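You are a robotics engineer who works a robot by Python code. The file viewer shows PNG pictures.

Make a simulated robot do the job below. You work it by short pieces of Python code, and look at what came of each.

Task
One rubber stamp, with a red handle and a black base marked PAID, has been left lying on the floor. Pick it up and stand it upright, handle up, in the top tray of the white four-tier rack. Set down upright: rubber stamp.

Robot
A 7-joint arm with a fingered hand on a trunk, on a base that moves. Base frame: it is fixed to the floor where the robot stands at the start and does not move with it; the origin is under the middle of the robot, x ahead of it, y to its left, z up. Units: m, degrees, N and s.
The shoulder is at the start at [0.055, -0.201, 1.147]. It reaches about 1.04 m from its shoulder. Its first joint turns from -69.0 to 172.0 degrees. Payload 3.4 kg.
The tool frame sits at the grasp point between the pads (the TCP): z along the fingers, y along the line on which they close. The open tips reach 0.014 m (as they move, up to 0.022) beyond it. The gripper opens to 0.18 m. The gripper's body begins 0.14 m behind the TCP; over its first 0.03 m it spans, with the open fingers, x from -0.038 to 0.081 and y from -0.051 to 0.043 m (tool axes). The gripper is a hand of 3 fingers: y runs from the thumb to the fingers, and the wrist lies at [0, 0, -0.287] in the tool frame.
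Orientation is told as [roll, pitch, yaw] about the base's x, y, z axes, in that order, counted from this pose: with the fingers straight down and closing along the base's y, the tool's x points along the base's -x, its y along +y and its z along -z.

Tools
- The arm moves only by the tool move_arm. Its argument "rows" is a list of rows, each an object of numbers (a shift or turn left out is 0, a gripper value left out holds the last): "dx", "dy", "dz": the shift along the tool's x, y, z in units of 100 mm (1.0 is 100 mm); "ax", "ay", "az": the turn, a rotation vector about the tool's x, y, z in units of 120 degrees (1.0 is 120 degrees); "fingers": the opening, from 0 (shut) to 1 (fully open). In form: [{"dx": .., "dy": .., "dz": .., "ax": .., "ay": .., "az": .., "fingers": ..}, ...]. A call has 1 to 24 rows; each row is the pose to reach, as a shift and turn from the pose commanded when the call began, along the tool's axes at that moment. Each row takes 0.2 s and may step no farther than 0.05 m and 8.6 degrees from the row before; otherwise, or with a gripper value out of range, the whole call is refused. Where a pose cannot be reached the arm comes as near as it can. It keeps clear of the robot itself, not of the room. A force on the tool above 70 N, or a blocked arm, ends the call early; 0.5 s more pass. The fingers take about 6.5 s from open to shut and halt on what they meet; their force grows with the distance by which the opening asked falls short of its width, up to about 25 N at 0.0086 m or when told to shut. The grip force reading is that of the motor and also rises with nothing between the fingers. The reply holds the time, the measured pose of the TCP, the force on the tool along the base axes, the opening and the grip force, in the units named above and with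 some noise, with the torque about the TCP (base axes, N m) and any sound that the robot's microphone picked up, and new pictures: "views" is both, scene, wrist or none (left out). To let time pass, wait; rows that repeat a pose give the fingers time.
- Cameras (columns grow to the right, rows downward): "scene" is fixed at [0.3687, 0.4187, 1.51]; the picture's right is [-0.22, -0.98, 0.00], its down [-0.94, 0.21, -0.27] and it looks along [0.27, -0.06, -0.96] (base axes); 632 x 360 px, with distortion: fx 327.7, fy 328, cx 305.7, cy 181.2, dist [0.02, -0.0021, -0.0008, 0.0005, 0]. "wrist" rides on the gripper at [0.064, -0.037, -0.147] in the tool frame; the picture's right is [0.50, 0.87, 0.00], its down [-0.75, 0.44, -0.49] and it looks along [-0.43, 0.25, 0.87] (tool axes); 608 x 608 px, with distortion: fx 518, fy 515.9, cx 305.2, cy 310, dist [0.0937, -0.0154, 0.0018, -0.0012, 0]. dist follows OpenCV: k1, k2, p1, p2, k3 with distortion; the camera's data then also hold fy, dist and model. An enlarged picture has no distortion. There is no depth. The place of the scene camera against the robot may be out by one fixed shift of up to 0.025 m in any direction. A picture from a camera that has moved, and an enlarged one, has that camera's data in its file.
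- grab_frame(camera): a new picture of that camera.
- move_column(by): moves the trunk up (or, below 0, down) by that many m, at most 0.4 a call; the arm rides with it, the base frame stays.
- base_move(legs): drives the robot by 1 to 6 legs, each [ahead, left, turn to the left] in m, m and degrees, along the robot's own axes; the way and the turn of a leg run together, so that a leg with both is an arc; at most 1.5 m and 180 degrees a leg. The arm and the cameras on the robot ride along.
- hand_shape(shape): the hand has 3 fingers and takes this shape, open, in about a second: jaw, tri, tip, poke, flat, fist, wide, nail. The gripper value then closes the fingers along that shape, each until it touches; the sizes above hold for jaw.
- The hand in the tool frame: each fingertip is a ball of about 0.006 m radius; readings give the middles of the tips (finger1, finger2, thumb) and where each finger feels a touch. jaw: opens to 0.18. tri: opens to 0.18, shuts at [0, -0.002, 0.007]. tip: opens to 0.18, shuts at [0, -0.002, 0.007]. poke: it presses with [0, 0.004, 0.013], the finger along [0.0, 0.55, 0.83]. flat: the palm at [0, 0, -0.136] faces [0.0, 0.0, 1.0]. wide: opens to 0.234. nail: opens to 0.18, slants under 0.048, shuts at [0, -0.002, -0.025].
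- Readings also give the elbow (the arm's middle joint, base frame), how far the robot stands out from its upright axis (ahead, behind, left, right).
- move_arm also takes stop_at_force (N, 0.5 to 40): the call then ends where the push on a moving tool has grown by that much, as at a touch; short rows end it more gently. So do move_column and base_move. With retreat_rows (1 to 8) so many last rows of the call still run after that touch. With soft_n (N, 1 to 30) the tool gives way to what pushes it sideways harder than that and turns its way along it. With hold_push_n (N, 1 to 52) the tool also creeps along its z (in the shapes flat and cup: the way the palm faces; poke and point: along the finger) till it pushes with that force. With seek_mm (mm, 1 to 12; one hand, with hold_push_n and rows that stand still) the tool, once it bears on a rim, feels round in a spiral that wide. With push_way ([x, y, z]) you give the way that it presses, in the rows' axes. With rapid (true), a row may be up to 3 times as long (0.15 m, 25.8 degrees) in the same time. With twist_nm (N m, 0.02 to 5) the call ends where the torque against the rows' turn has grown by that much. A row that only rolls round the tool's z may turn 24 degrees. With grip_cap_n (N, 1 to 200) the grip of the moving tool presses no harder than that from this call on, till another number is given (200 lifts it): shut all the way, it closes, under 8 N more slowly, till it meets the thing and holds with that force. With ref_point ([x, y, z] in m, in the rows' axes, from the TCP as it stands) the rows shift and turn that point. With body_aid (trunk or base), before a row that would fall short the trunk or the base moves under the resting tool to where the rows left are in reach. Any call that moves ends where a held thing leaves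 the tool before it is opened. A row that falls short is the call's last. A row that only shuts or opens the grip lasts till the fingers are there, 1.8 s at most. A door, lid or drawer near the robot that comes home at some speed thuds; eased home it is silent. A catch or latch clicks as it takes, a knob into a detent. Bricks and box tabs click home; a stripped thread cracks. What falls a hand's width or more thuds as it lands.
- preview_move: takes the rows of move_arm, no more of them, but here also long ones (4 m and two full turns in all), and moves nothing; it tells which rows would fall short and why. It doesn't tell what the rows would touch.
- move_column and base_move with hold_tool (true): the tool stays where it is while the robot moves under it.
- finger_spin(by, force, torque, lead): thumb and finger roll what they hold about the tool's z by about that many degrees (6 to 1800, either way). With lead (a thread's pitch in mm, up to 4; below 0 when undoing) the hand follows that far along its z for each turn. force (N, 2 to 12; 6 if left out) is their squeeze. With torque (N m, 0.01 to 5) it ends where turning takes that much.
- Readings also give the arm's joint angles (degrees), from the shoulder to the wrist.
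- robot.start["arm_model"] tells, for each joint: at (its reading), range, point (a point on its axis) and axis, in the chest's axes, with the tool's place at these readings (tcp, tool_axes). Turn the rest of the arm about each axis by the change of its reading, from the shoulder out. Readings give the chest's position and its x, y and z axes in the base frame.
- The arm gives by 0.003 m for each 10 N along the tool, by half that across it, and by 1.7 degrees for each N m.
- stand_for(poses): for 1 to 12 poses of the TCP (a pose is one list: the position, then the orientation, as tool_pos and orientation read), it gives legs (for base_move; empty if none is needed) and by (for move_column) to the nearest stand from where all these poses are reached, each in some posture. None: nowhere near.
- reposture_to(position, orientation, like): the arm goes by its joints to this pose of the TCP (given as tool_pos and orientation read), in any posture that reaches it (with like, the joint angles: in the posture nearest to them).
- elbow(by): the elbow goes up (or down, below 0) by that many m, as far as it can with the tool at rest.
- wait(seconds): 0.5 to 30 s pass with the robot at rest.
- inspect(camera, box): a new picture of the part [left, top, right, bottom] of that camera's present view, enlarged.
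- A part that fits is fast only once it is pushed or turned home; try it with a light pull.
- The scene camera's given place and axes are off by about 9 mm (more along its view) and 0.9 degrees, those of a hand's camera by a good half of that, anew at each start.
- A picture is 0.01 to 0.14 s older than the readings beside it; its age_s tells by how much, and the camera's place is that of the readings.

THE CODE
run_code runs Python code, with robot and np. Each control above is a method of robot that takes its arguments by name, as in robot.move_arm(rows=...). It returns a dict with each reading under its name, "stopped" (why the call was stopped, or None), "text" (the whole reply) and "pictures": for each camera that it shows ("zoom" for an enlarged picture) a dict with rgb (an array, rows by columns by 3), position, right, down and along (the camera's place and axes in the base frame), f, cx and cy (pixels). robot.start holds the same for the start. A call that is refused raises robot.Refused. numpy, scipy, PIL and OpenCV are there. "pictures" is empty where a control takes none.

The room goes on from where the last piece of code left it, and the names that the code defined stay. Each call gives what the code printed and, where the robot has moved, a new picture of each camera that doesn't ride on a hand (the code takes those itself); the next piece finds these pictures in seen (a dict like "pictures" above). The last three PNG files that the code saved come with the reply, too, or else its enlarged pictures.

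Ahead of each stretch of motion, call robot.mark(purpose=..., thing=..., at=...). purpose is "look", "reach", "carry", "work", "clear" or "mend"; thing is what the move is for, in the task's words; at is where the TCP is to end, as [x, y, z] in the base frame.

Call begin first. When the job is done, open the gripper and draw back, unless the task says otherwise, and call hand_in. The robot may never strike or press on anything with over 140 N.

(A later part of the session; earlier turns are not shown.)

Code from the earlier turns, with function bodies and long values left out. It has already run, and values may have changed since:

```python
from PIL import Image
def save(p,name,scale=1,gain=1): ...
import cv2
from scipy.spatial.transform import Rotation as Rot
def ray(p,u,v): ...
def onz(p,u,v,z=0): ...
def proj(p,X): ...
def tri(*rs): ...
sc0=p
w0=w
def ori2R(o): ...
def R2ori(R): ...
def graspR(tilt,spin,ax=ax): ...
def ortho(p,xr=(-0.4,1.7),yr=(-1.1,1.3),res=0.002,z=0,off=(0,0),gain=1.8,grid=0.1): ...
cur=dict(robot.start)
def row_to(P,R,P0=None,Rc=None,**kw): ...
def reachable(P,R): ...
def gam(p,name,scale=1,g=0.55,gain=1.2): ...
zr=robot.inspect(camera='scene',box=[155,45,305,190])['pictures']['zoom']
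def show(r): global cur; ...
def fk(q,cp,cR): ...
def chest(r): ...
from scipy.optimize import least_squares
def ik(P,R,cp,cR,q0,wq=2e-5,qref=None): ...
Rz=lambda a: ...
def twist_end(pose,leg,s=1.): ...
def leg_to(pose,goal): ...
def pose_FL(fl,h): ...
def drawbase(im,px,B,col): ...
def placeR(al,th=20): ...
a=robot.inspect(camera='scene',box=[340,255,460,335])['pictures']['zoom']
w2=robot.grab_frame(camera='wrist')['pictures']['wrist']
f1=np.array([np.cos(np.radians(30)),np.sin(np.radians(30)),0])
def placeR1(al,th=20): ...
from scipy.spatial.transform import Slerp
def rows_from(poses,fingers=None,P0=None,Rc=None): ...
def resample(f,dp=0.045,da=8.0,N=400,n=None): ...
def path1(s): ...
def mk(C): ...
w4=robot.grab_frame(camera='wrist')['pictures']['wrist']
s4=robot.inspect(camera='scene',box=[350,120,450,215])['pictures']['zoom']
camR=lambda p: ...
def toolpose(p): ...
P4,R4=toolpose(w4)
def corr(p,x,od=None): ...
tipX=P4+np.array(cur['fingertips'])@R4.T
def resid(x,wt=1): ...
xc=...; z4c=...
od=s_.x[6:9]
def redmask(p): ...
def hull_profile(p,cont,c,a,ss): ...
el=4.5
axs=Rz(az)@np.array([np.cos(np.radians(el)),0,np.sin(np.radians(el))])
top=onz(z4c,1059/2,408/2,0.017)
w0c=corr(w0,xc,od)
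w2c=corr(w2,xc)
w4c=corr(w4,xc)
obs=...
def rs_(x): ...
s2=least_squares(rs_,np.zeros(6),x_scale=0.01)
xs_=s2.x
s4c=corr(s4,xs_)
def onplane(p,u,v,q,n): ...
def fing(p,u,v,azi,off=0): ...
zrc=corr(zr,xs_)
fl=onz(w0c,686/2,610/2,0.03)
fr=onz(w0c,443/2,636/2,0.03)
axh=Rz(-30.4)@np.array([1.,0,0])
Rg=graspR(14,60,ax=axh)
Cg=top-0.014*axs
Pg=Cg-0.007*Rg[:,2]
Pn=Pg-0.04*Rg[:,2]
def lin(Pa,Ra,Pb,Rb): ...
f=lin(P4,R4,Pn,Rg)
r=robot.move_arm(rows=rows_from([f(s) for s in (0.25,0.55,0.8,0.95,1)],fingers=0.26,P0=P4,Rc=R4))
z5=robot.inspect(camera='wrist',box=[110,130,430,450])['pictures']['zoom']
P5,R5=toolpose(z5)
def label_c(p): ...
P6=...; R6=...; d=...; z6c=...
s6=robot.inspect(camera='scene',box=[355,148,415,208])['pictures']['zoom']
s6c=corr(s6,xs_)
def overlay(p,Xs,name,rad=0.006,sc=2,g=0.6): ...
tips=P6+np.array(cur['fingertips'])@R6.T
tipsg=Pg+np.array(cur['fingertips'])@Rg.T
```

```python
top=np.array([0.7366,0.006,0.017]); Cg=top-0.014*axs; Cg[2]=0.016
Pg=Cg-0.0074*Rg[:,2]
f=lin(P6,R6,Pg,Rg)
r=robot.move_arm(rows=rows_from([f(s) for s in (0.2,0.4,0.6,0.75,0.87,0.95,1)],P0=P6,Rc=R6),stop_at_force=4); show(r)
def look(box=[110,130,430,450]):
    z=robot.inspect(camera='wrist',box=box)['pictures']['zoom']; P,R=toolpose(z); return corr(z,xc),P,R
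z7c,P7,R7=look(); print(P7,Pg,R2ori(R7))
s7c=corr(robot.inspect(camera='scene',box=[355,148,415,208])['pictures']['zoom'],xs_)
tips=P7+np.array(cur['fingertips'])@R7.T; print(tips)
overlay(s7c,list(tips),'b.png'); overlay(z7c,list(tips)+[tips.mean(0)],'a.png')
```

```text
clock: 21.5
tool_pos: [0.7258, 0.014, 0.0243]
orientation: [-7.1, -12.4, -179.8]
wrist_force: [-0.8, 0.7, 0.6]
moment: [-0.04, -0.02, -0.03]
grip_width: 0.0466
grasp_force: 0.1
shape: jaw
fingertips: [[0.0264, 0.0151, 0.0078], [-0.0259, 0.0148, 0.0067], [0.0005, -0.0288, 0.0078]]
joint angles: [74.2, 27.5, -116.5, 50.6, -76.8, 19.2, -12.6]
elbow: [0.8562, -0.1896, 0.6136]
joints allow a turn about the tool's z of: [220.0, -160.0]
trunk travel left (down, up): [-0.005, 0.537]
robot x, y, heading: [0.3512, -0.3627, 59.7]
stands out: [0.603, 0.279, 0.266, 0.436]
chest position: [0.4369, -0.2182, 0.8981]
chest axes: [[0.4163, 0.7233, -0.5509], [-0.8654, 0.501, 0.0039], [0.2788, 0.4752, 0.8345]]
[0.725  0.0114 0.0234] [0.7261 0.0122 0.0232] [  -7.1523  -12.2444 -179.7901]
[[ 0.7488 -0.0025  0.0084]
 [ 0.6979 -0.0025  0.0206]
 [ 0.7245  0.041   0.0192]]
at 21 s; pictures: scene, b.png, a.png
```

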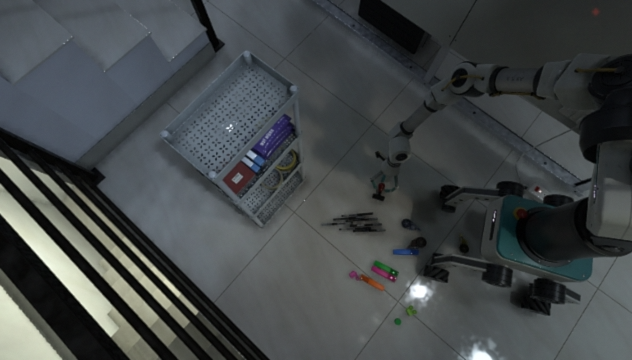

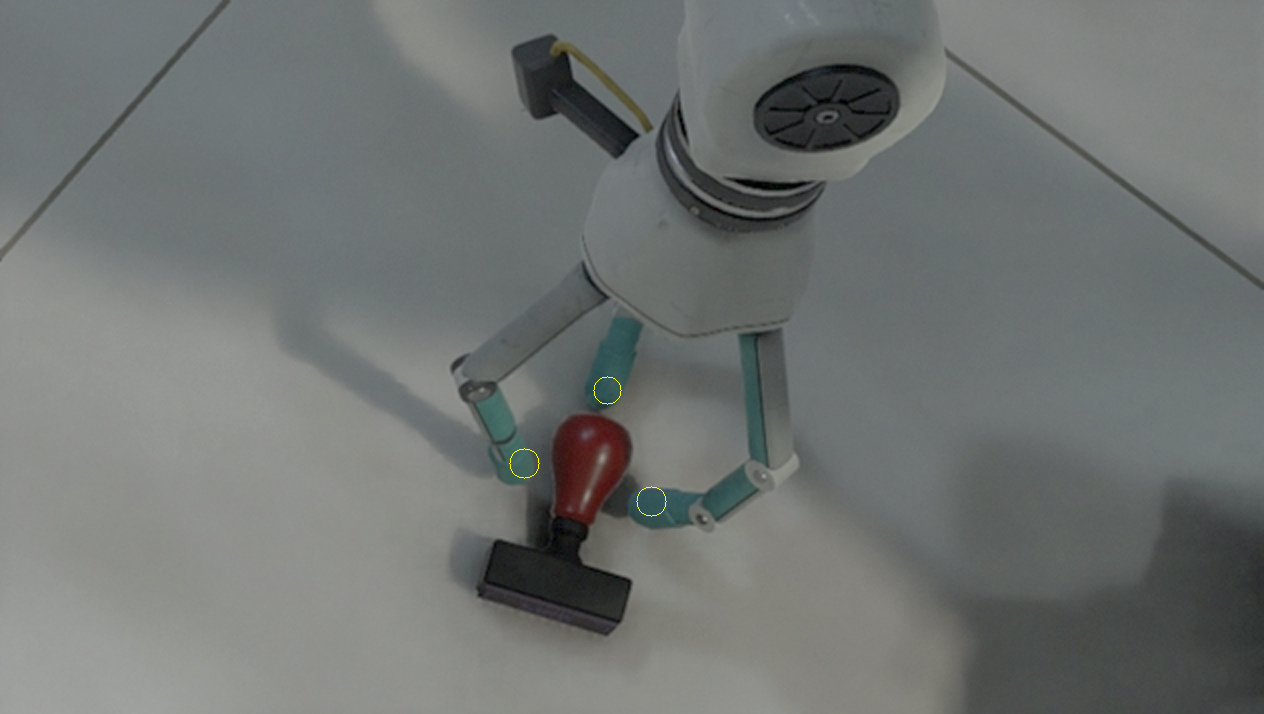

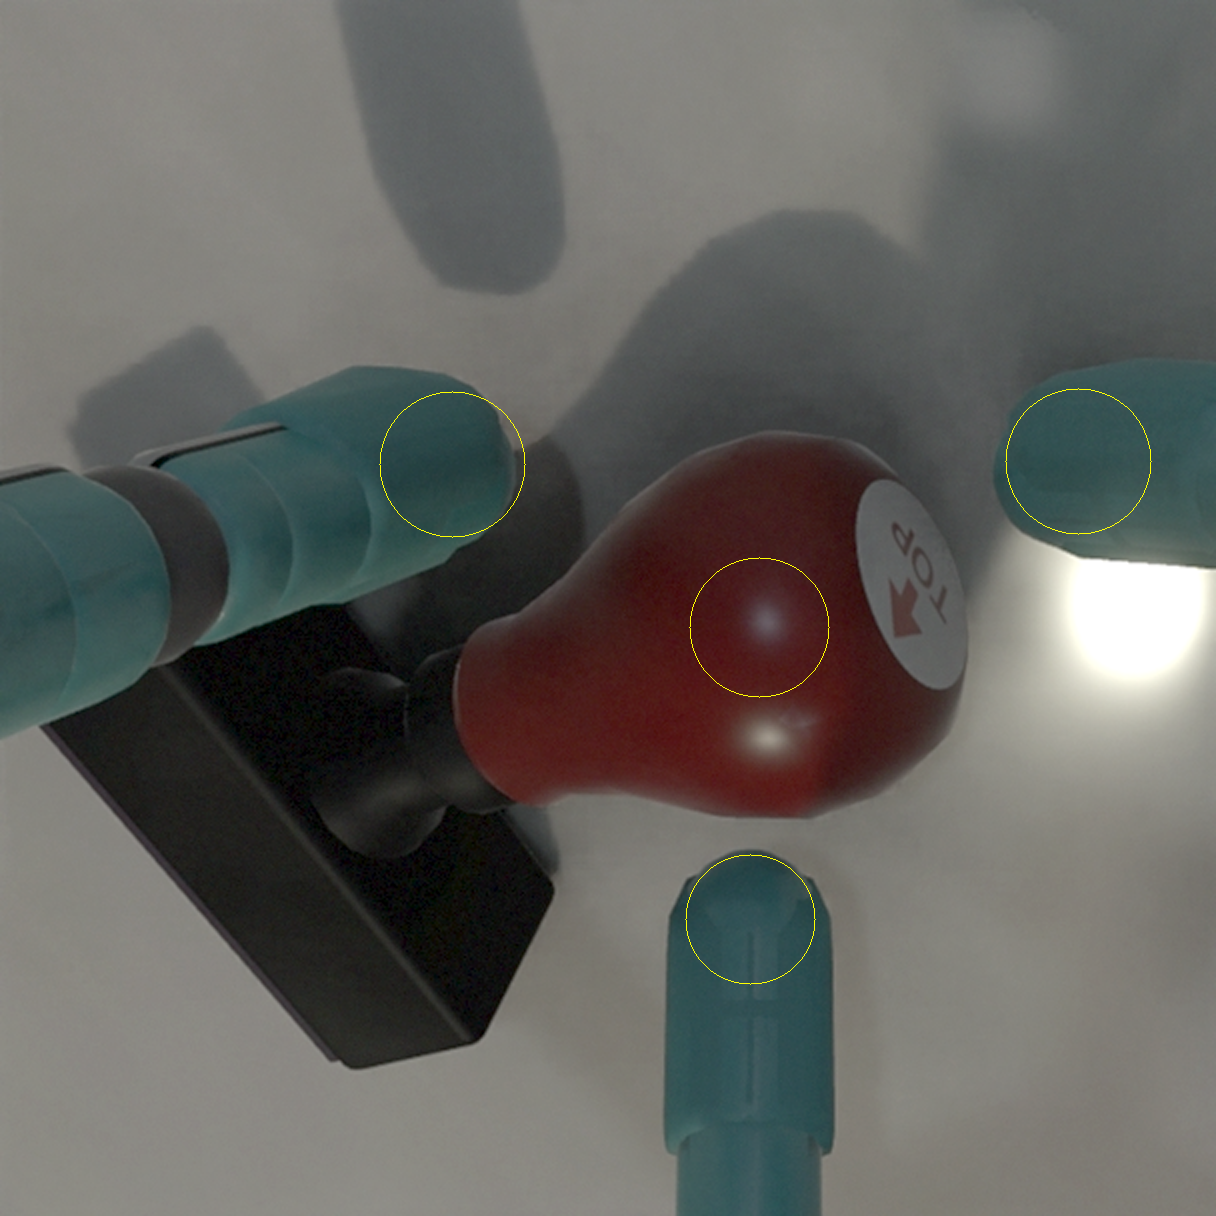

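```python
Pc=P7+np.array([0.0007,0,-0.0015])
r=robot.move_arm(rows=rows_from([((P7+Pc)/2,R7),(Pc,R7),(Pc,R7)],fingers=[0.225,0.19,0.0],P0=P7,Rc=R7),grip_cap_n=12); show(r)
z8c,P8,R8=look(); print(P8,R2ori(R8))
s8c=corr(robot.inspect(camera='scene',box=[355,148,415,208])['pictures']['zoom'],xs_)
tips=P8+np.array(cur['fingertips'])@R8.T; print(tips)
overlay(s8c,[],'b.png'); overlay(z8c,list(tips),'a.png')
```

```text
clock: 23.4
tool_pos: [0.725, 0.0146, 0.0217]
orientation: [-7.1, -12.2, -179.7]
wrist_force: [-0.1, -0.2, -0.5]
moment: [-0.02, -0.02, -0.03]
grip_width: 0.0313
grasp_force: 12.4
shape: jaw
fingertips: [[0.0166, 0.0084, 0.0068], [-0.0164, 0.0104, 0.0057], [0.0002, -0.0204, 0.0058]]
touch: [[0.0126, 0.008, 0.0066], [-0.0148, 0.0074, 0.0071], [-0.0016, -0.0172, 0.0064]]
joint angles: [73.9, 27.4, -116.2, 50.3, -76.6, 19.2, -13.0]
elbow: [0.8538, -0.1895, 0.6087]
joints allow a turn about the tool's z of: [220.0, -160.0]
trunk travel left (down, up): [-0.005, 0.537]
robot x, y, heading: [0.3512, -0.3627, 59.7]
stands out: [0.603, 0.279, 0.266, 0.435]
chest position: [0.4364, -0.2175, 0.8979]
chest axes: [[0.4163, 0.7233, -0.5509], [-0.8654, 0.501, 0.0038], [0.2788, 0.4752, 0.8346]]
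[0.7245 0.0127 0.0217] [  -7.0918  -12.1526 -179.8538]
[[0.7391 0.0052 0.0106]
 [0.707  0.003  0.0184]
 [0.724  0.0336 0.0185]]
at 23 s; pictures: scene, b.png, a.png
```

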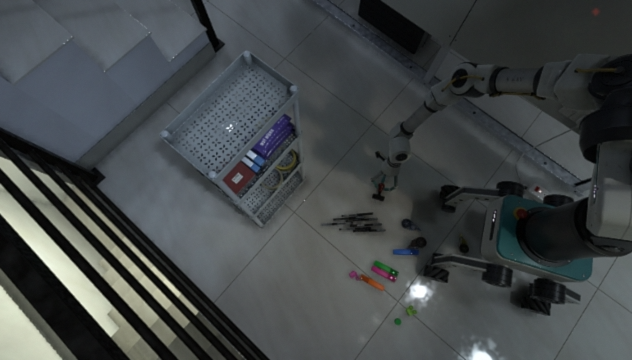

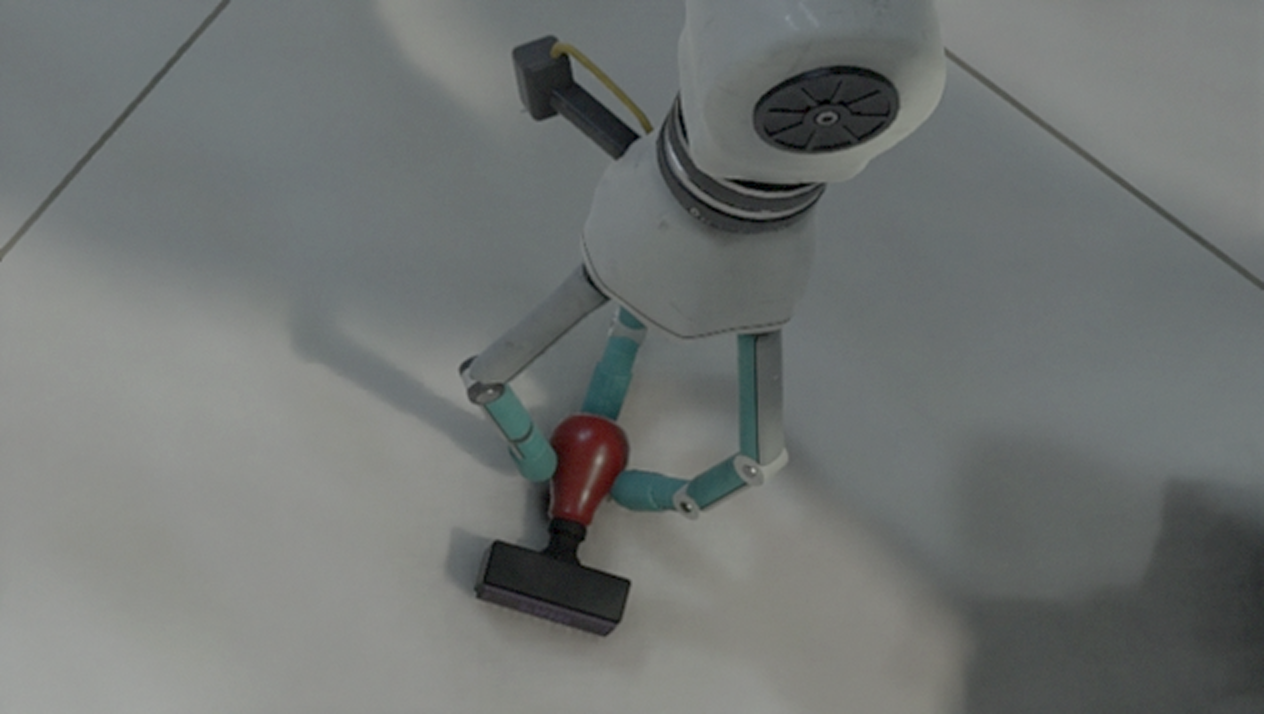

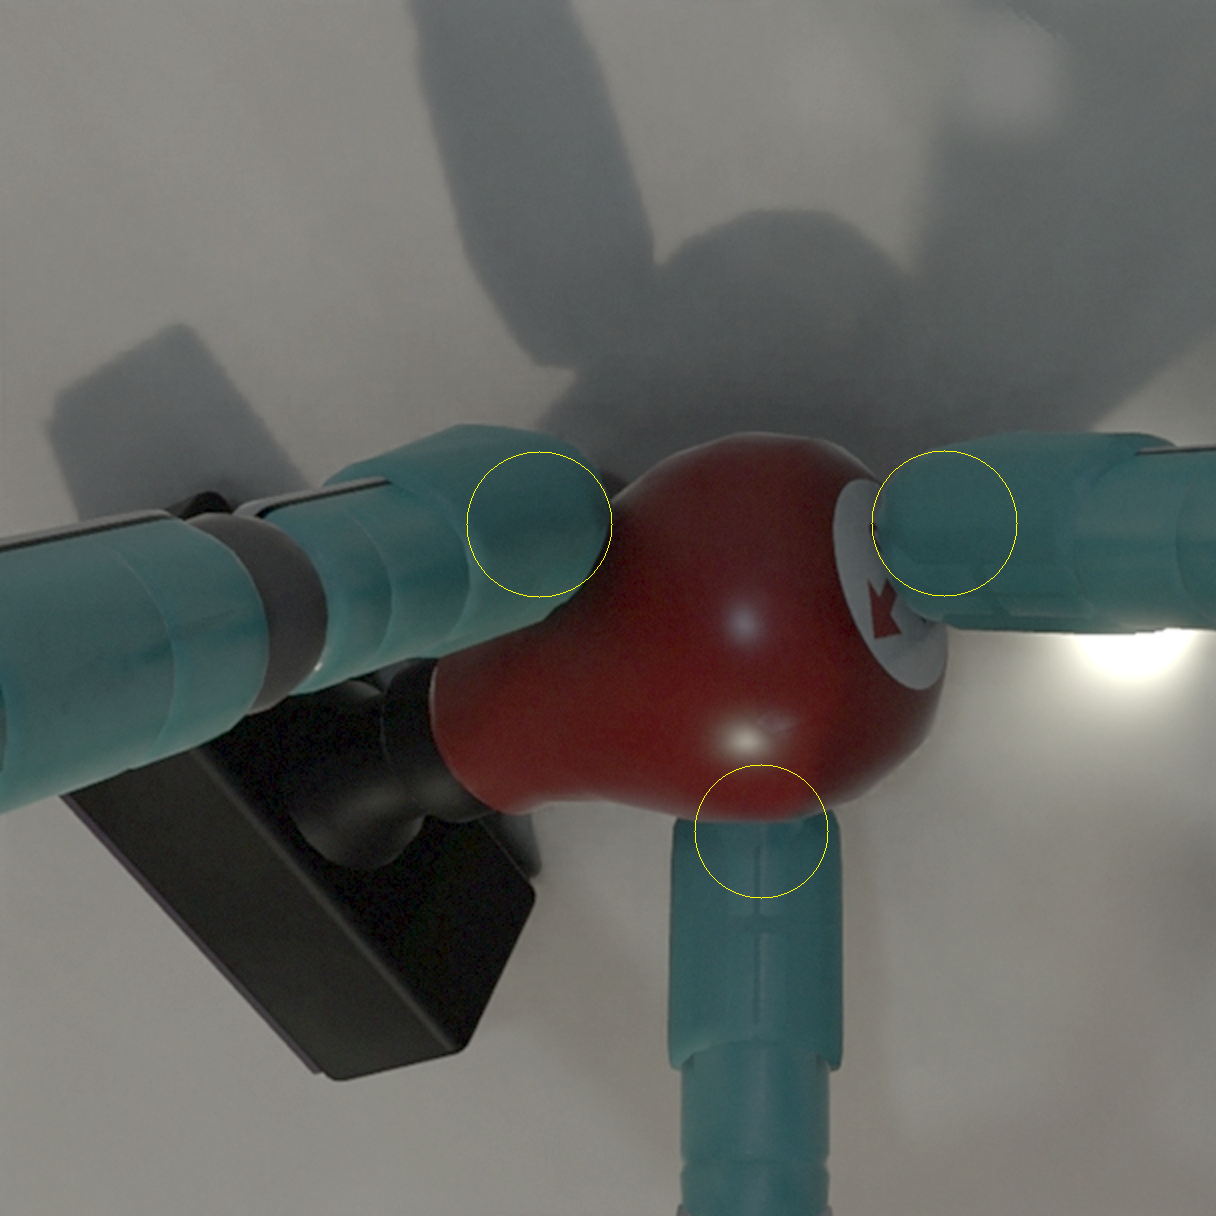

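```python
robot.mark(purpose='carry',thing='rubber stamp',at=[0.811,0.523,0.833])
r=robot.move_arm(rows=rows_from([(P8+[0,0,h],R8) for h in (0.005,0.014,0.028,0.045,0.06)],P0=P8,Rc=R8)); show(r)
z9c,P9,R9=look(); print(P9,R2ori(R9))
overlay(z9c,[],'a.png')
```

```text
clock: 24.8
tool_pos: [0.7258, 0.0125, 0.0743]
orientation: [-7.2, -12.3, -179.8]
wrist_force: [-0.1, 0.3, -1.0]
moment: [0.0, 0.03, 0.02]
grip_width: 0.0066
grasp_force: 0.0
shape: jaw
fingertips: [[0.008, 0.0033, 0.0071], [-0.007, 0.0043, 0.0074], [-0.0002, -0.0115, 0.0082]]
joint angles: [84.5, 31.5, -124.9, 64.8, -88.5, 18.5, 6.6]
elbow: [0.897, -0.1751, 0.6616]
joints allow a turn about the tool's z of: [180.0, -170.0]
trunk travel left (down, up): [-0.005, 0.537]
robot x, y, heading: [0.3512, -0.3627, 59.7]
stands out: [0.612, 0.279, 0.266, 0.466]
chest position: [0.4365, -0.2175, 0.8979]
chest axes: [[0.4162, 0.7233, -0.5511], [-0.8654, 0.501, 0.0039], [0.2789, 0.4753, 0.8345]]
stopped in row 5: the held thing left the tool; the commanded pose is now the measured one
[0.7262 0.0094 0.0748] [  -7.1778  -12.1676 -179.7943]
at 25 s; pictures: scene, a.png
```

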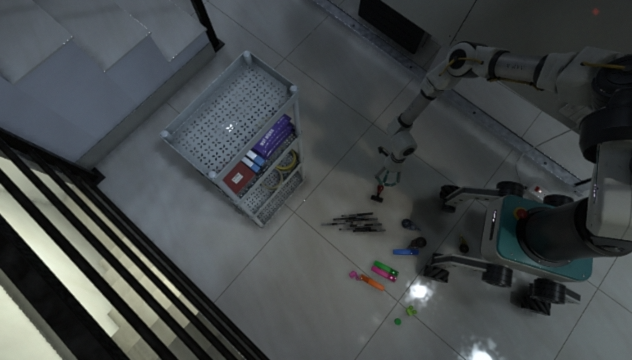

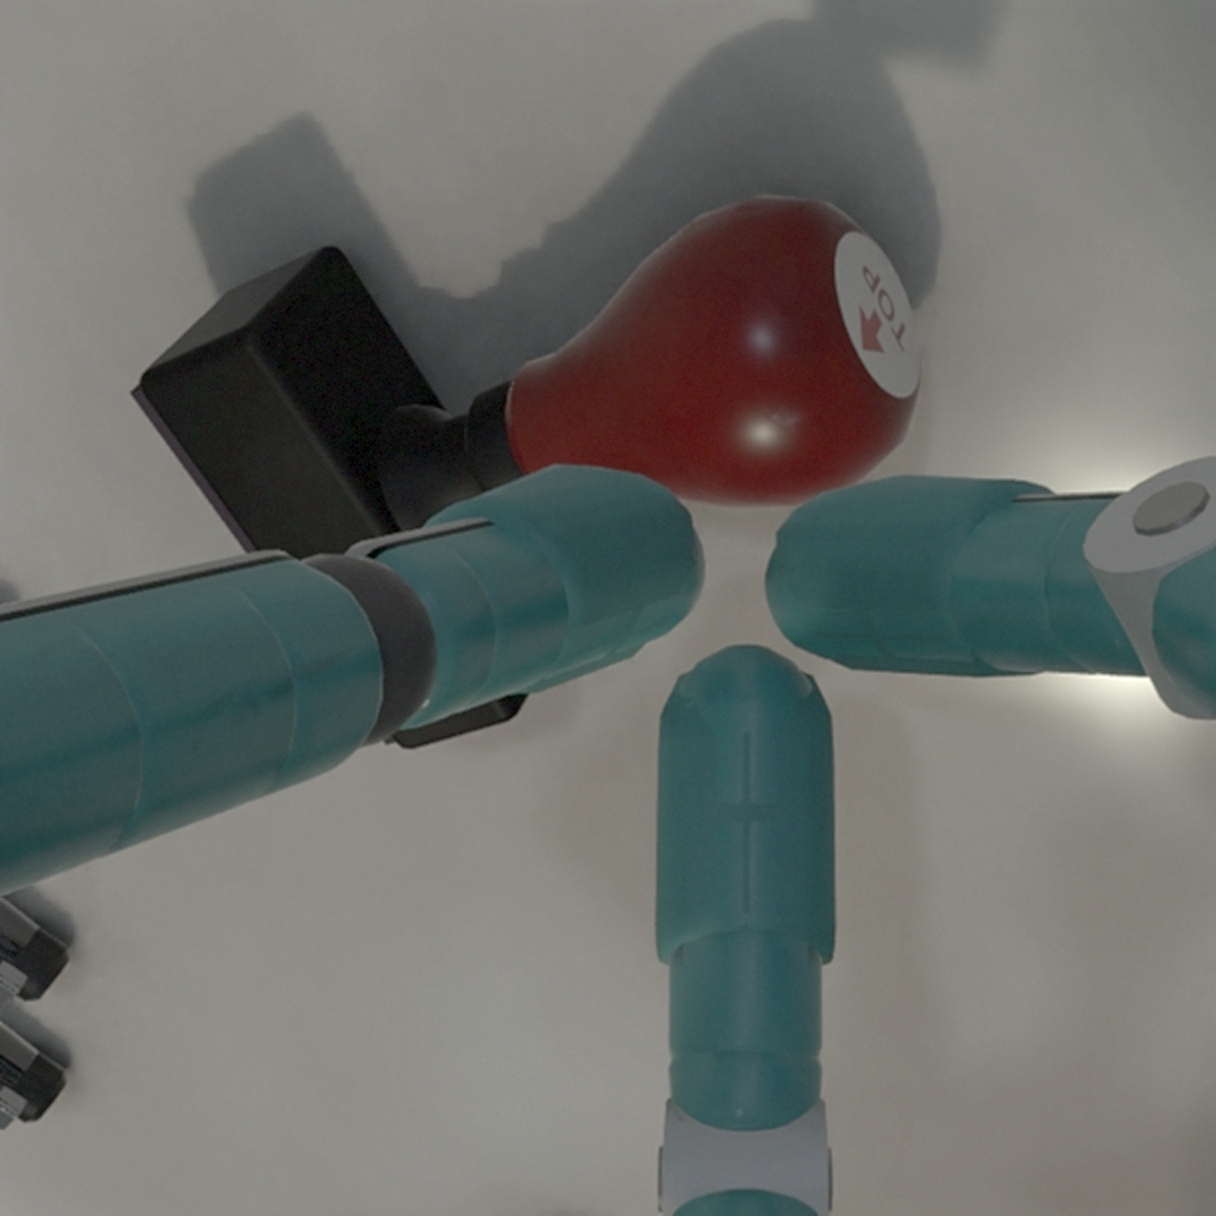

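```python
top=onz(z9c,877/2,315/2,0.017); print(top)
ca=onz(z9c,331/2,249/2,0.0015); cb=onz(z9c,141/2,383/2,0.0215); cc=onz(z9c,405/2,745/2,0.0215); print(ca,cb,cc,np.degrees(np.arctan2(*(cb-cc)[[1,0]]))-90)
s9c=corr(robot.inspect(camera='scene',box=[355,148,415,208])['pictures']['zoom'],xs_)
overlay(s9c,[top-0.014*axs],'b.png',rad=0.016)
print(label_c(s7c),label_c(s9c),onz(s9c,*label_c(s9c)[0],0.016)-onz(s7c,*label_c(s7c)[0],0.016))
z9b,P9,R9=look(); print(P9,R2ori(R9)); overlay(z9b,[top-0.014*axs],'a.png',rad=0.016)
```

```text
[0.7303 0.011  0.017 ]
[0.6928 0.067  0.0015] [0.6771 0.0766 0.0215] [0.6481 0.0304 0.0215] -32.09622229830211
(array([293.3402, 232.2274]), np.int32(1561)) (array([286.3708, 242.0572]), np.int32(1521)) [-0.0065  0.0076  0.    ]
[0.7262 0.0094 0.0748] [  -7.1778  -12.1676 -179.7943]
at 25 s; pictures: b.png, a.png
```

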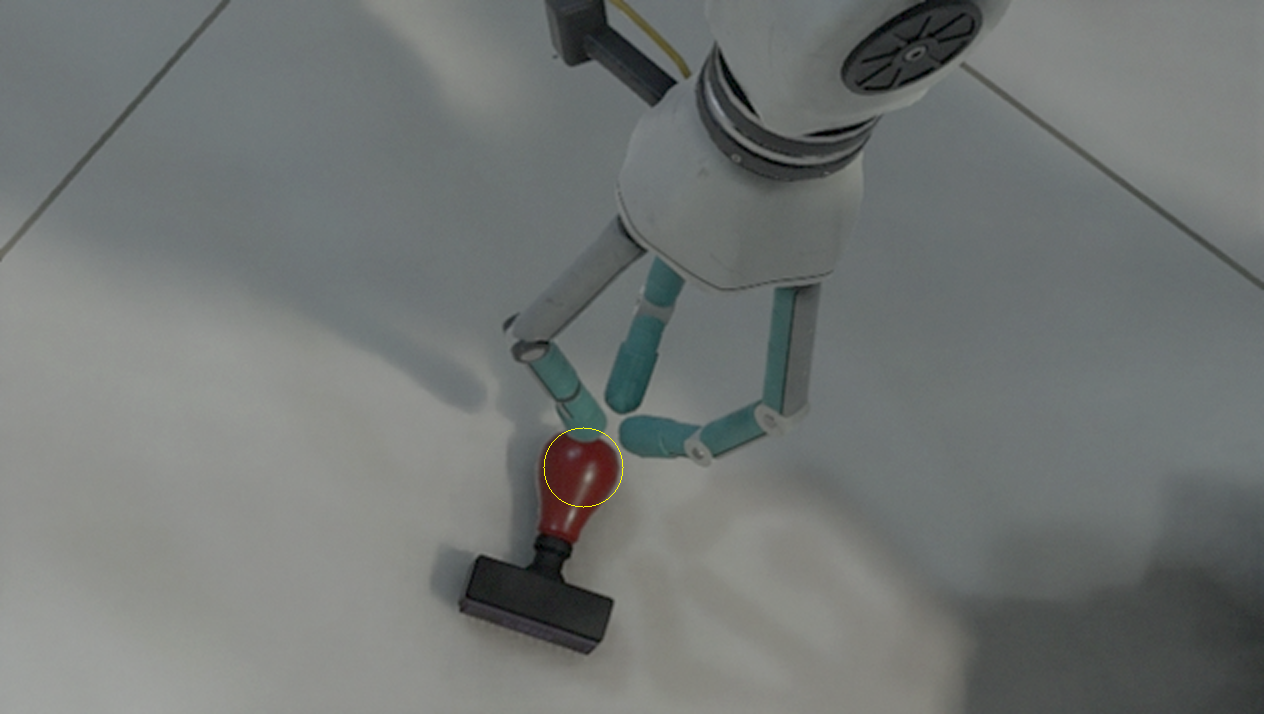

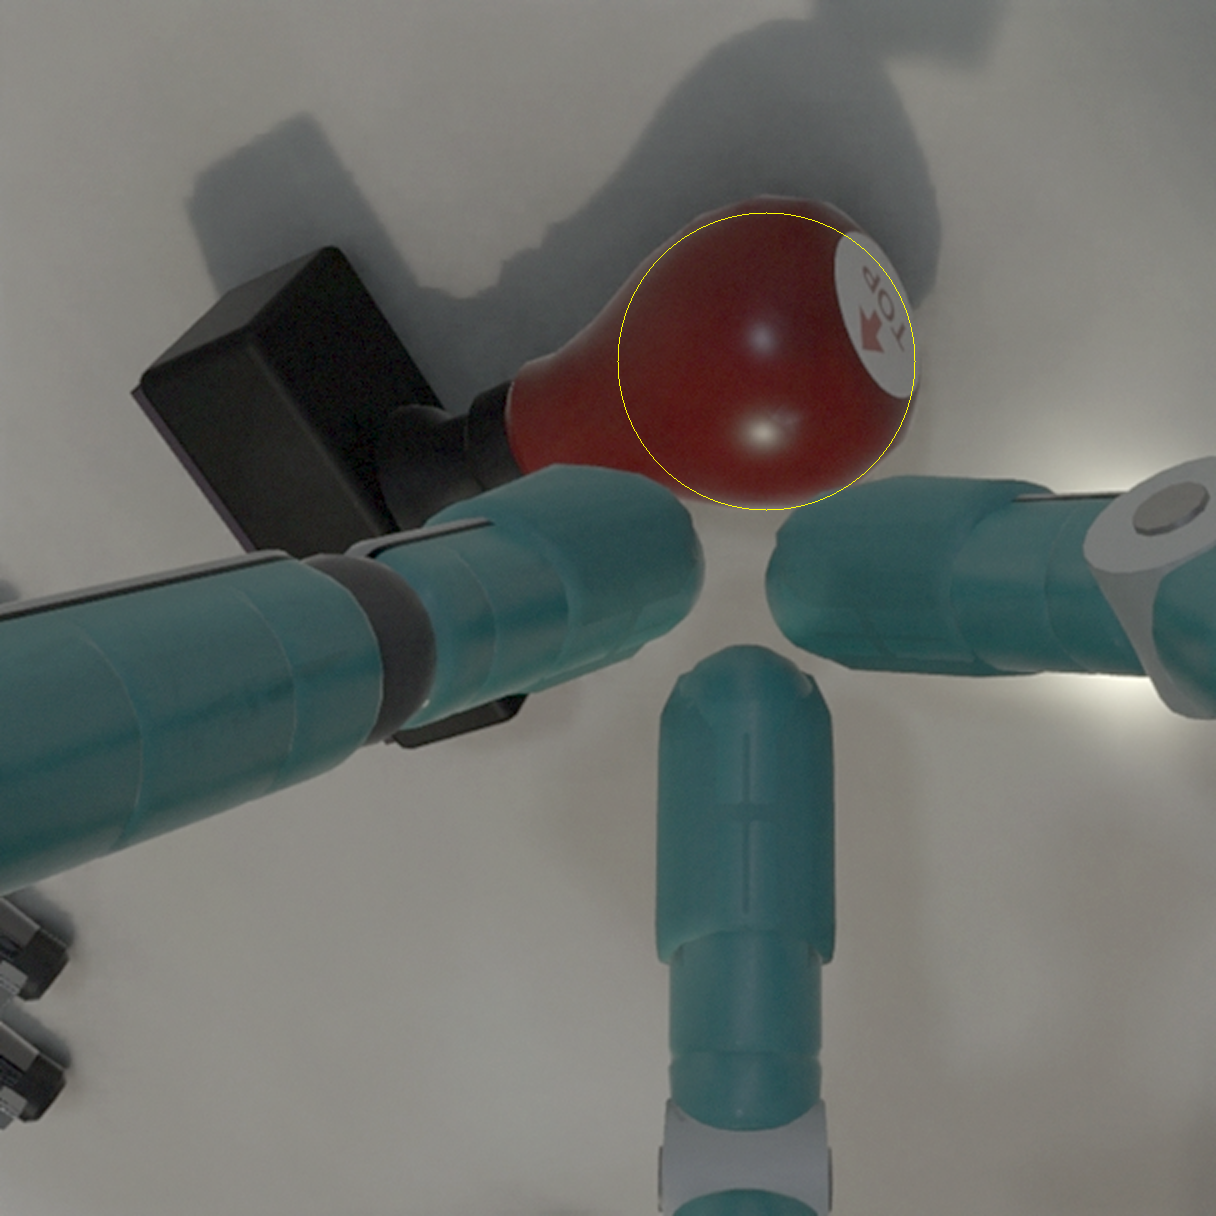

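```python
az=-32.0
axh=Rz(az)@np.array([1.,0,0]); axs=Rz(az)@np.array([np.cos(np.radians(el)),0,np.sin(np.radians(el))])
Rg=graspR(12,60,ax=axh)
ballc=top-0.0135*axs+[0.001,0.0005,0]; ballc[2]=0.0158
Cg=ballc+0.0035*Rg[:,2]; Pg=Cg-0.0074*Rg[:,2]; print(Pg,'f1 z',(Cg+0.0294*Rg@f1)[2])
f=lin(P9,R9,Pg,Rg)
robot.mark(purpose='mend',thing='rubber stamp',at=[float(v) for v in Pg])
r=robot.move_arm(rows=rows_from([f(s) for s in (0.03,0.07,0.12,0.18,0.25,0.33,0.45,0.6,0.75,0.85,0.92,0.97,1)],fingers=0.26,P0=P9,Rc=R9),stop_at_force=3); show(r)
z7c,P7,R7=look(); print(P7,Pg,R2ori(R7))
s7c=corr(robot.inspect(camera='scene',box=[355,148,415,208])['pictures']['zoom'],xs_)
tips=P7+np.array(cur['fingertips'])@R7.T; print(tips)
overlay(s7c,list(tips),'b.png'); overlay(z7c,list(tips)+[tips.mean(0)-0.0035*R7[:,2]],'a.png')
```

```text
[0.7205 0.0182 0.0196] f1 z 0.006263879687389558
clock: 28.7
tool_pos: [0.7203, 0.0208, 0.0202]
orientation: [-6.1, -10.4, 178.7]
wrist_force: [0.8, -0.9, 0.3]
moment: [-0.02, -0.01, 0.0]
grip_width: 0.0471
grasp_force: 0.0
shape: jaw
fingertips: [[0.0262, 0.015, 0.0063], [-0.0263, 0.0148, 0.0069], [0.0001, -0.0293, 0.0067]]
touch: [[0.0254, 0.0148, 0.014], -, -]
joint angles: [75.9, 25.0, -119.5, 49.8, -81.5, 19.2, -3.4]
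elbow: [0.8503, -0.1757, 0.6118]
joints allow a turn about the tool's z of: [200.0, -160.0]
trunk travel left (down, up): [-0.005, 0.537]
robot x, y, heading: [0.3512, -0.3628, 59.7]
stands out: [0.604, 0.279, 0.266, 0.422]
chest position: [0.4363, -0.2175, 0.8979]
chest axes: [[0.4164, 0.7233, -0.5509], [-0.8654, 0.501, 0.0037], [0.2786, 0.4752, 0.8346]]
stopped in row 13: the force on the tool changed by as much as was asked; the commanded pose now lies on the row's line, as far along as the tool got
[0.72   0.0202 0.0207] [0.7205 0.0182 0.0196] [ -6.2968 -10.451  178.5871]
[[0.744  0.0053 0.0082]
 [0.6923 0.0069 0.0171]
 [0.7202 0.05   0.0173]]
at 29 s; pictures: scene, b.png, a.png
```

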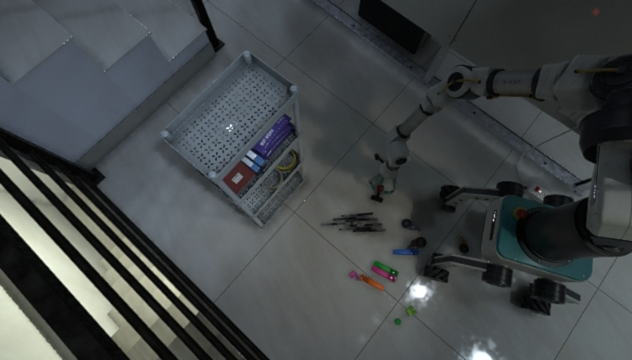

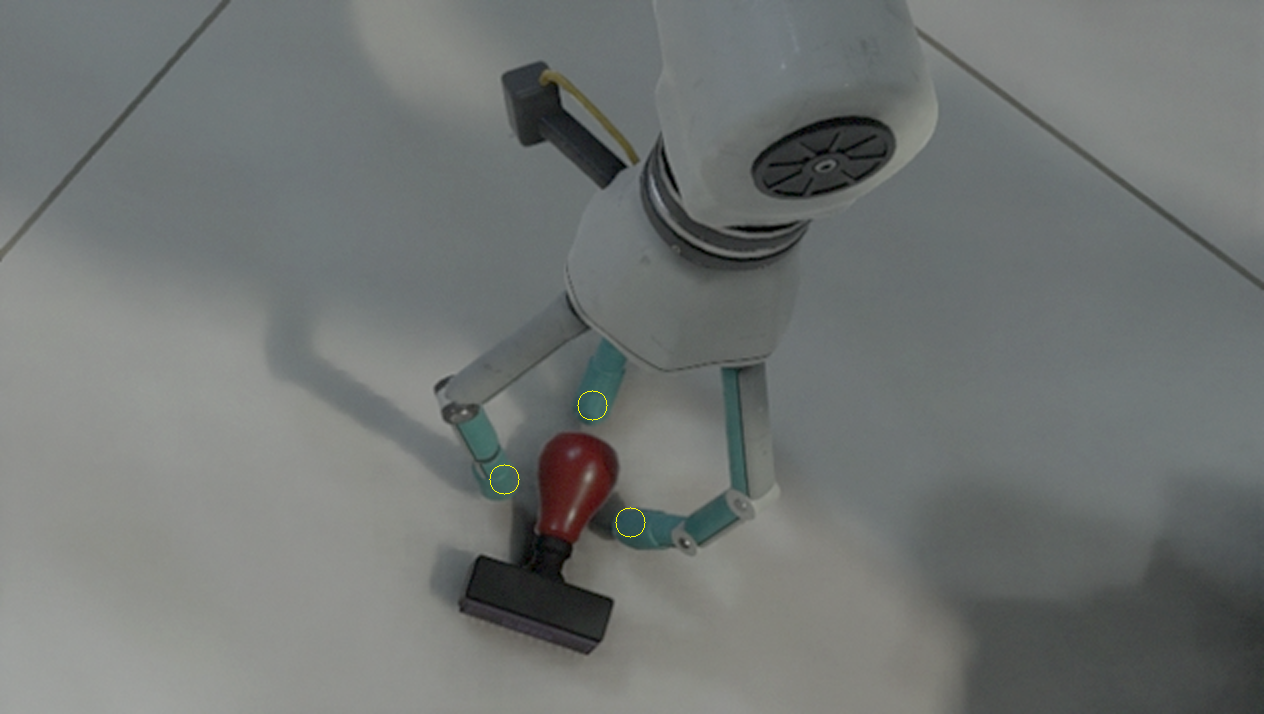

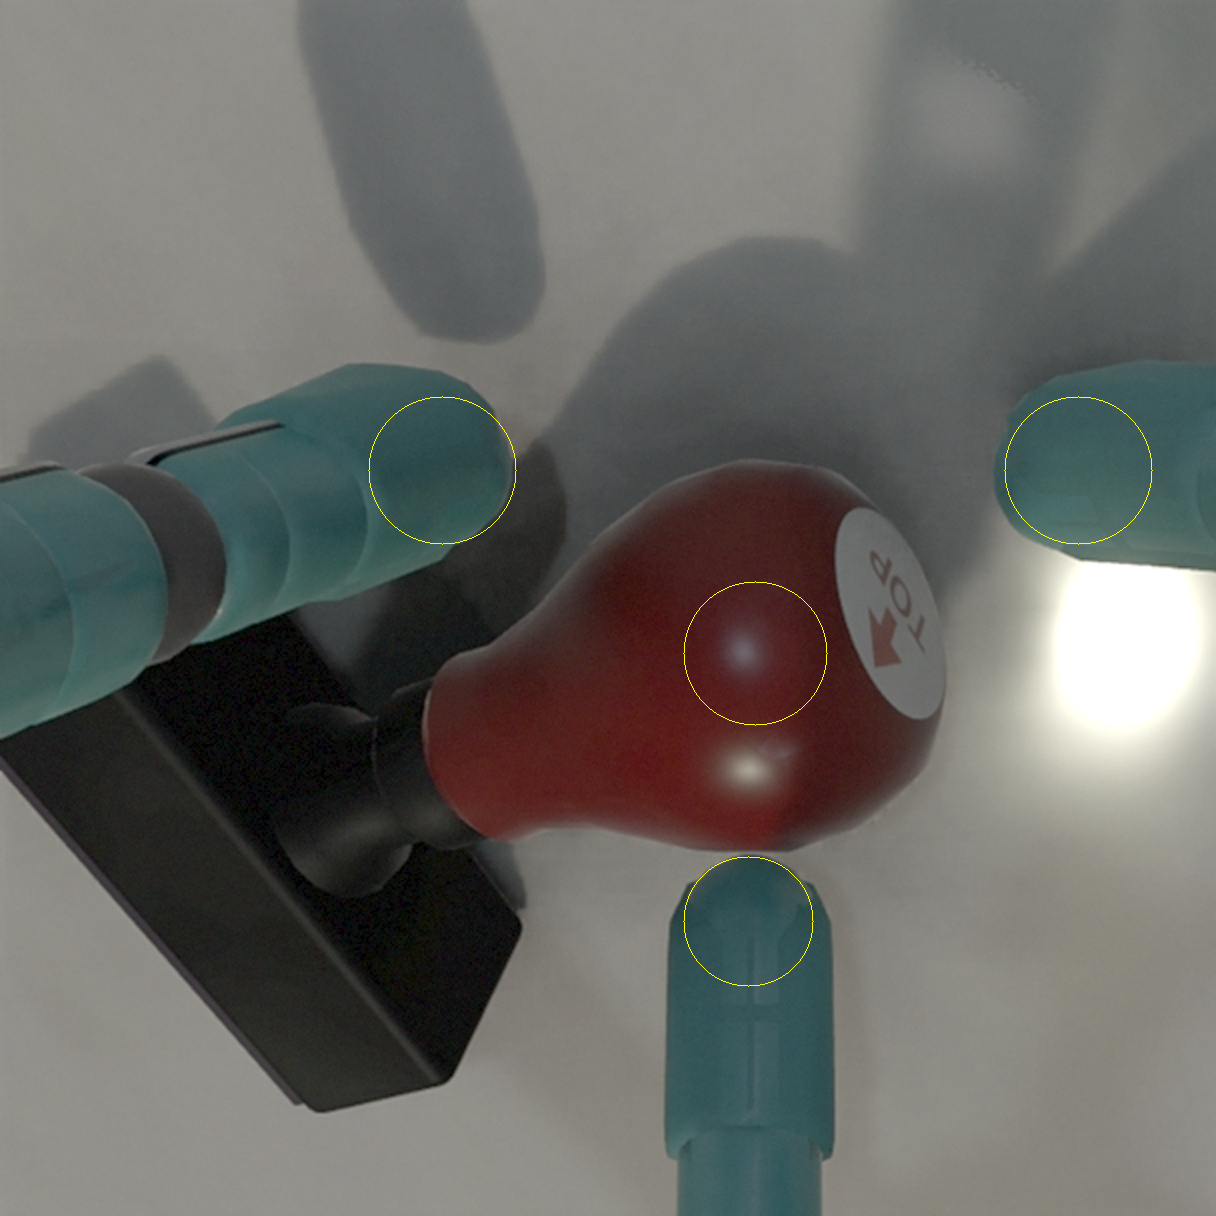

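```python
Rg=graspR(10,60,ax=axh)
C7=tips.mean(0)
Cg=C7-0.0005*axh; Cg[2]=0.0085+0.0205*np.sin(np.radians(10))
Pg=Cg-0.0067*Rg[:,2]; print(Pg)
f=lin(P7,R7,Pg,Rg)
r=robot.move_arm(rows=rows_from([f(0.2),f(0.6),f(1),f(1)],fingers=[0.23,0.2,0.175,0.14],P0=P7,Rc=R7),grip_cap_n=15); show(r)
z8c,P8,R8=look(); print(P8,R2ori(R8))
s8c=corr(robot.inspect(camera='scene',box=[355,148,415,208])['pictures']['zoom'],xs_)
tips=P8+np.array(cur['fingertips'])@R8.T; print(tips)
overlay(s8c,[],'b.png'); overlay(z8c,list(tips),'a.png')
```

```text
[0.7194 0.0204 0.0187]
clock: 30.0
tool_pos: [0.7195, 0.022, 0.0205]
orientation: [-5.0, -8.7, 178.3]
wrist_force: [0.0, -0.1, 1.2]
moment: [0.04, 0.02, 0.0]
grip_width: 0.0354
grasp_force: 14.9
shape: jaw
fingertips: [[0.0154, 0.0094, 0.0055], [-0.0155, 0.0101, 0.0056], [-0.0006, -0.0202, 0.0044]]
touch: [[0.0118, 0.0068, 0.0066], [-0.0135, 0.0078, 0.007], [-0.0007, -0.0164, 0.0058]]
joint angles: [77.8, 23.1, -122.8, 49.8, -84.9, 20.1, 3.4]
elbow: [0.845, -0.161, 0.6192]
joints allow a turn about the tool's z of: [180.0, -170.0]
trunk travel left (down, up): [-0.005, 0.537]
robot x, y, heading: [0.3512, -0.3627, 59.7]
stands out: [0.612, 0.279, 0.266, 0.412]
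chest position: [0.4362, -0.2174, 0.8979]
chest axes: [[0.4164, 0.7233, -0.5509], [-0.8654, 0.501, 0.0036], [0.2786, 0.4753, 0.8346]]
[0.7208 0.0218 0.0197] [ -4.9982  -8.6222 178.3926]
[[0.7348 0.0126 0.0112]
 [0.7043 0.0127 0.0157]
 [0.7204 0.0424 0.0172]]
at 30 s; pictures: scene, b.png, a.png
```

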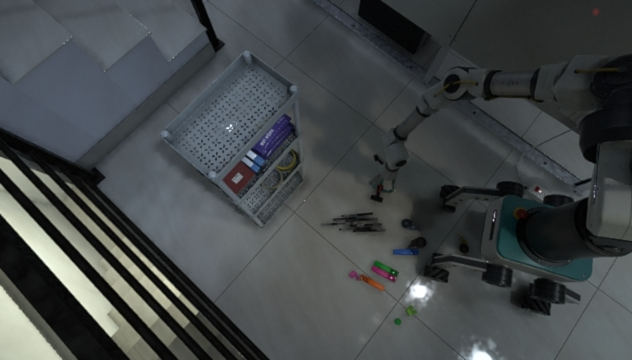

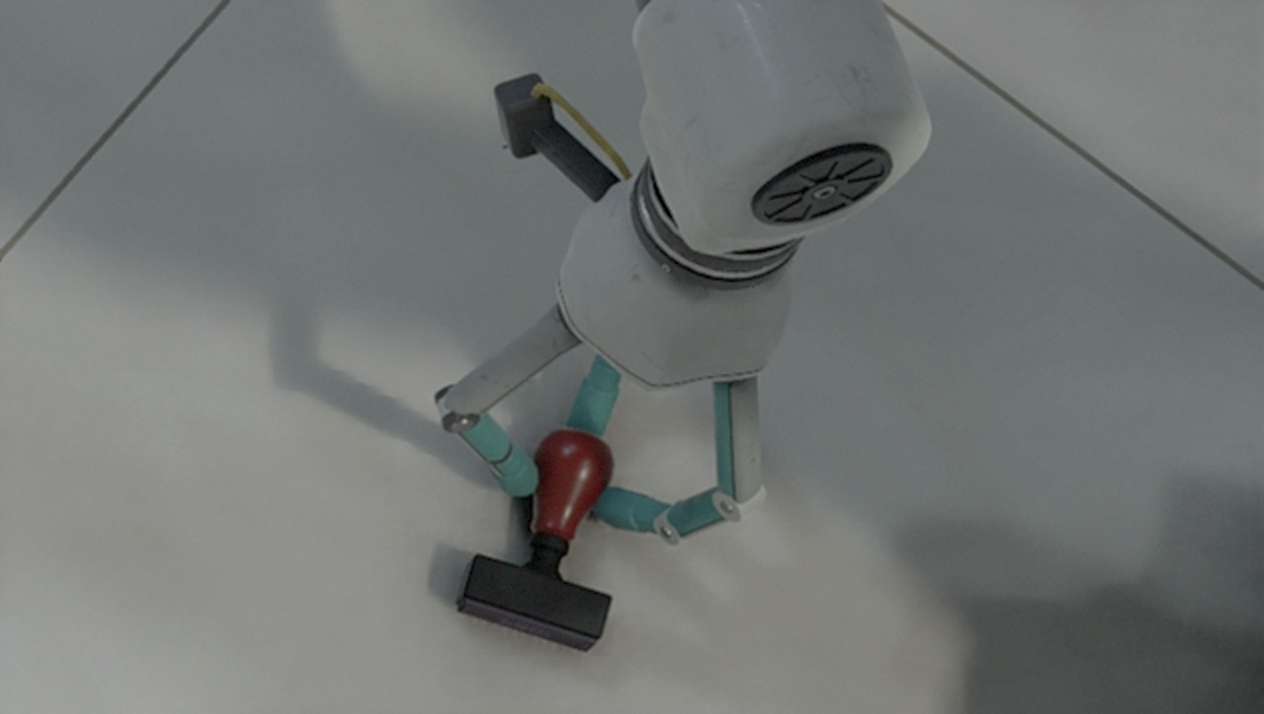

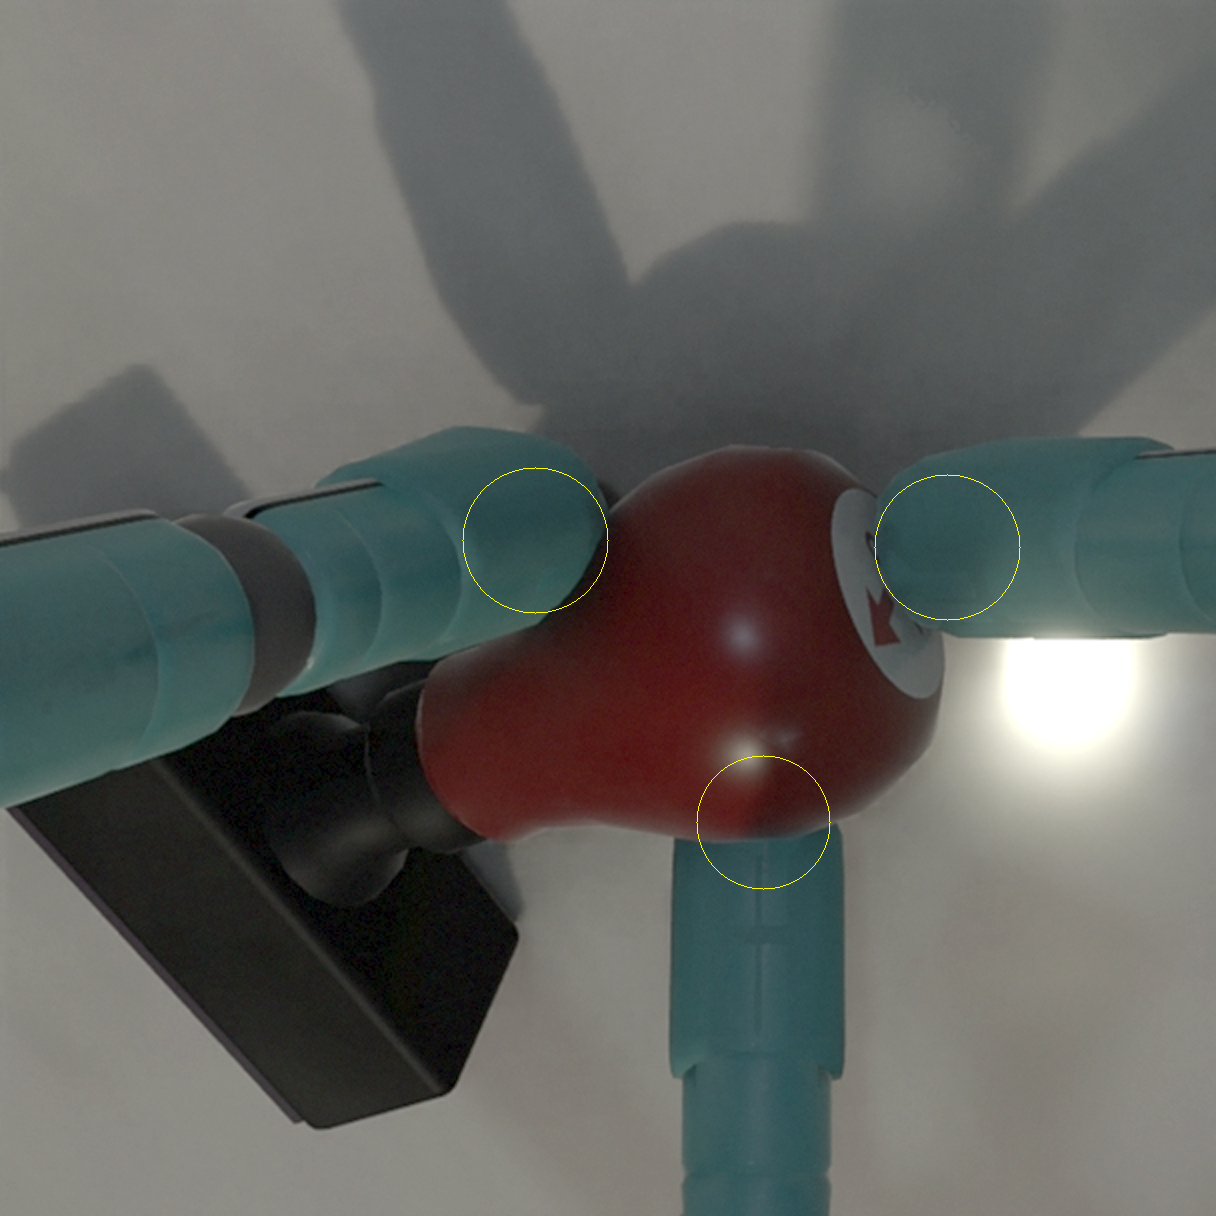

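```python
robot.mark(purpose='carry',thing='rubber stamp',at=[0.811,0.523,0.833])
r=robot.move_arm(rows=rows_from([(P8+[0,0,h],R8) for h in (0.002,0.005,0.009,0.014,0.02)],P0=P8,Rc=R8)); show(r)
z9c,P9,R9=look(); print(P9,R2ori(R9))
s9c=corr(robot.inspect(camera='scene',box=[355,148,415,208])['pictures']['zoom'],xs_)
overlay(s9c,[],'b.png');overlay(z9c,[],'a.png')
```

```text
clock: 31.5
tool_pos: [0.7178, 0.0213, 0.0394]
orientation: [-5.0, -8.7, 178.3]
wrist_force: [-0.2, 0.5, -0.3]
moment: [-0.02, -0.01, -0.01]
grip_width: 0.0354
grasp_force: 14.5
shape: jaw
fingertips: [[0.0154, 0.0094, 0.0055], [-0.0176, 0.0098, 0.005], [-0.0002, -0.0209, 0.0051]]
touch: [[0.0122, 0.0067, 0.007], [-0.014, 0.0072, 0.0064], [-0.0005, -0.0173, 0.005]]
joint angles: [81.8, 24.3, -126.0, 55.6, -89.9, 20.1, 11.7]
elbow: [0.8592, -0.1519, 0.6335]
joints allow a turn about the tool's z of: [170.0, -180.0]
trunk travel left (down, up): [-0.005, 0.537]
robot x, y, heading: [0.3512, -0.3627, 59.7]
stands out: [0.619, 0.279, 0.266, 0.422]
chest position: [0.4363, -0.2172, 0.8979]
chest axes: [[0.4163, 0.7231, -0.5511], [-0.8654, 0.501, 0.0036], [0.2787, 0.4754, 0.8344]]
[0.7189 0.0198 0.0389] [ -5.0058  -8.5259 178.3828]
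at 32 s; pictures: scene, b.png, a.png
```

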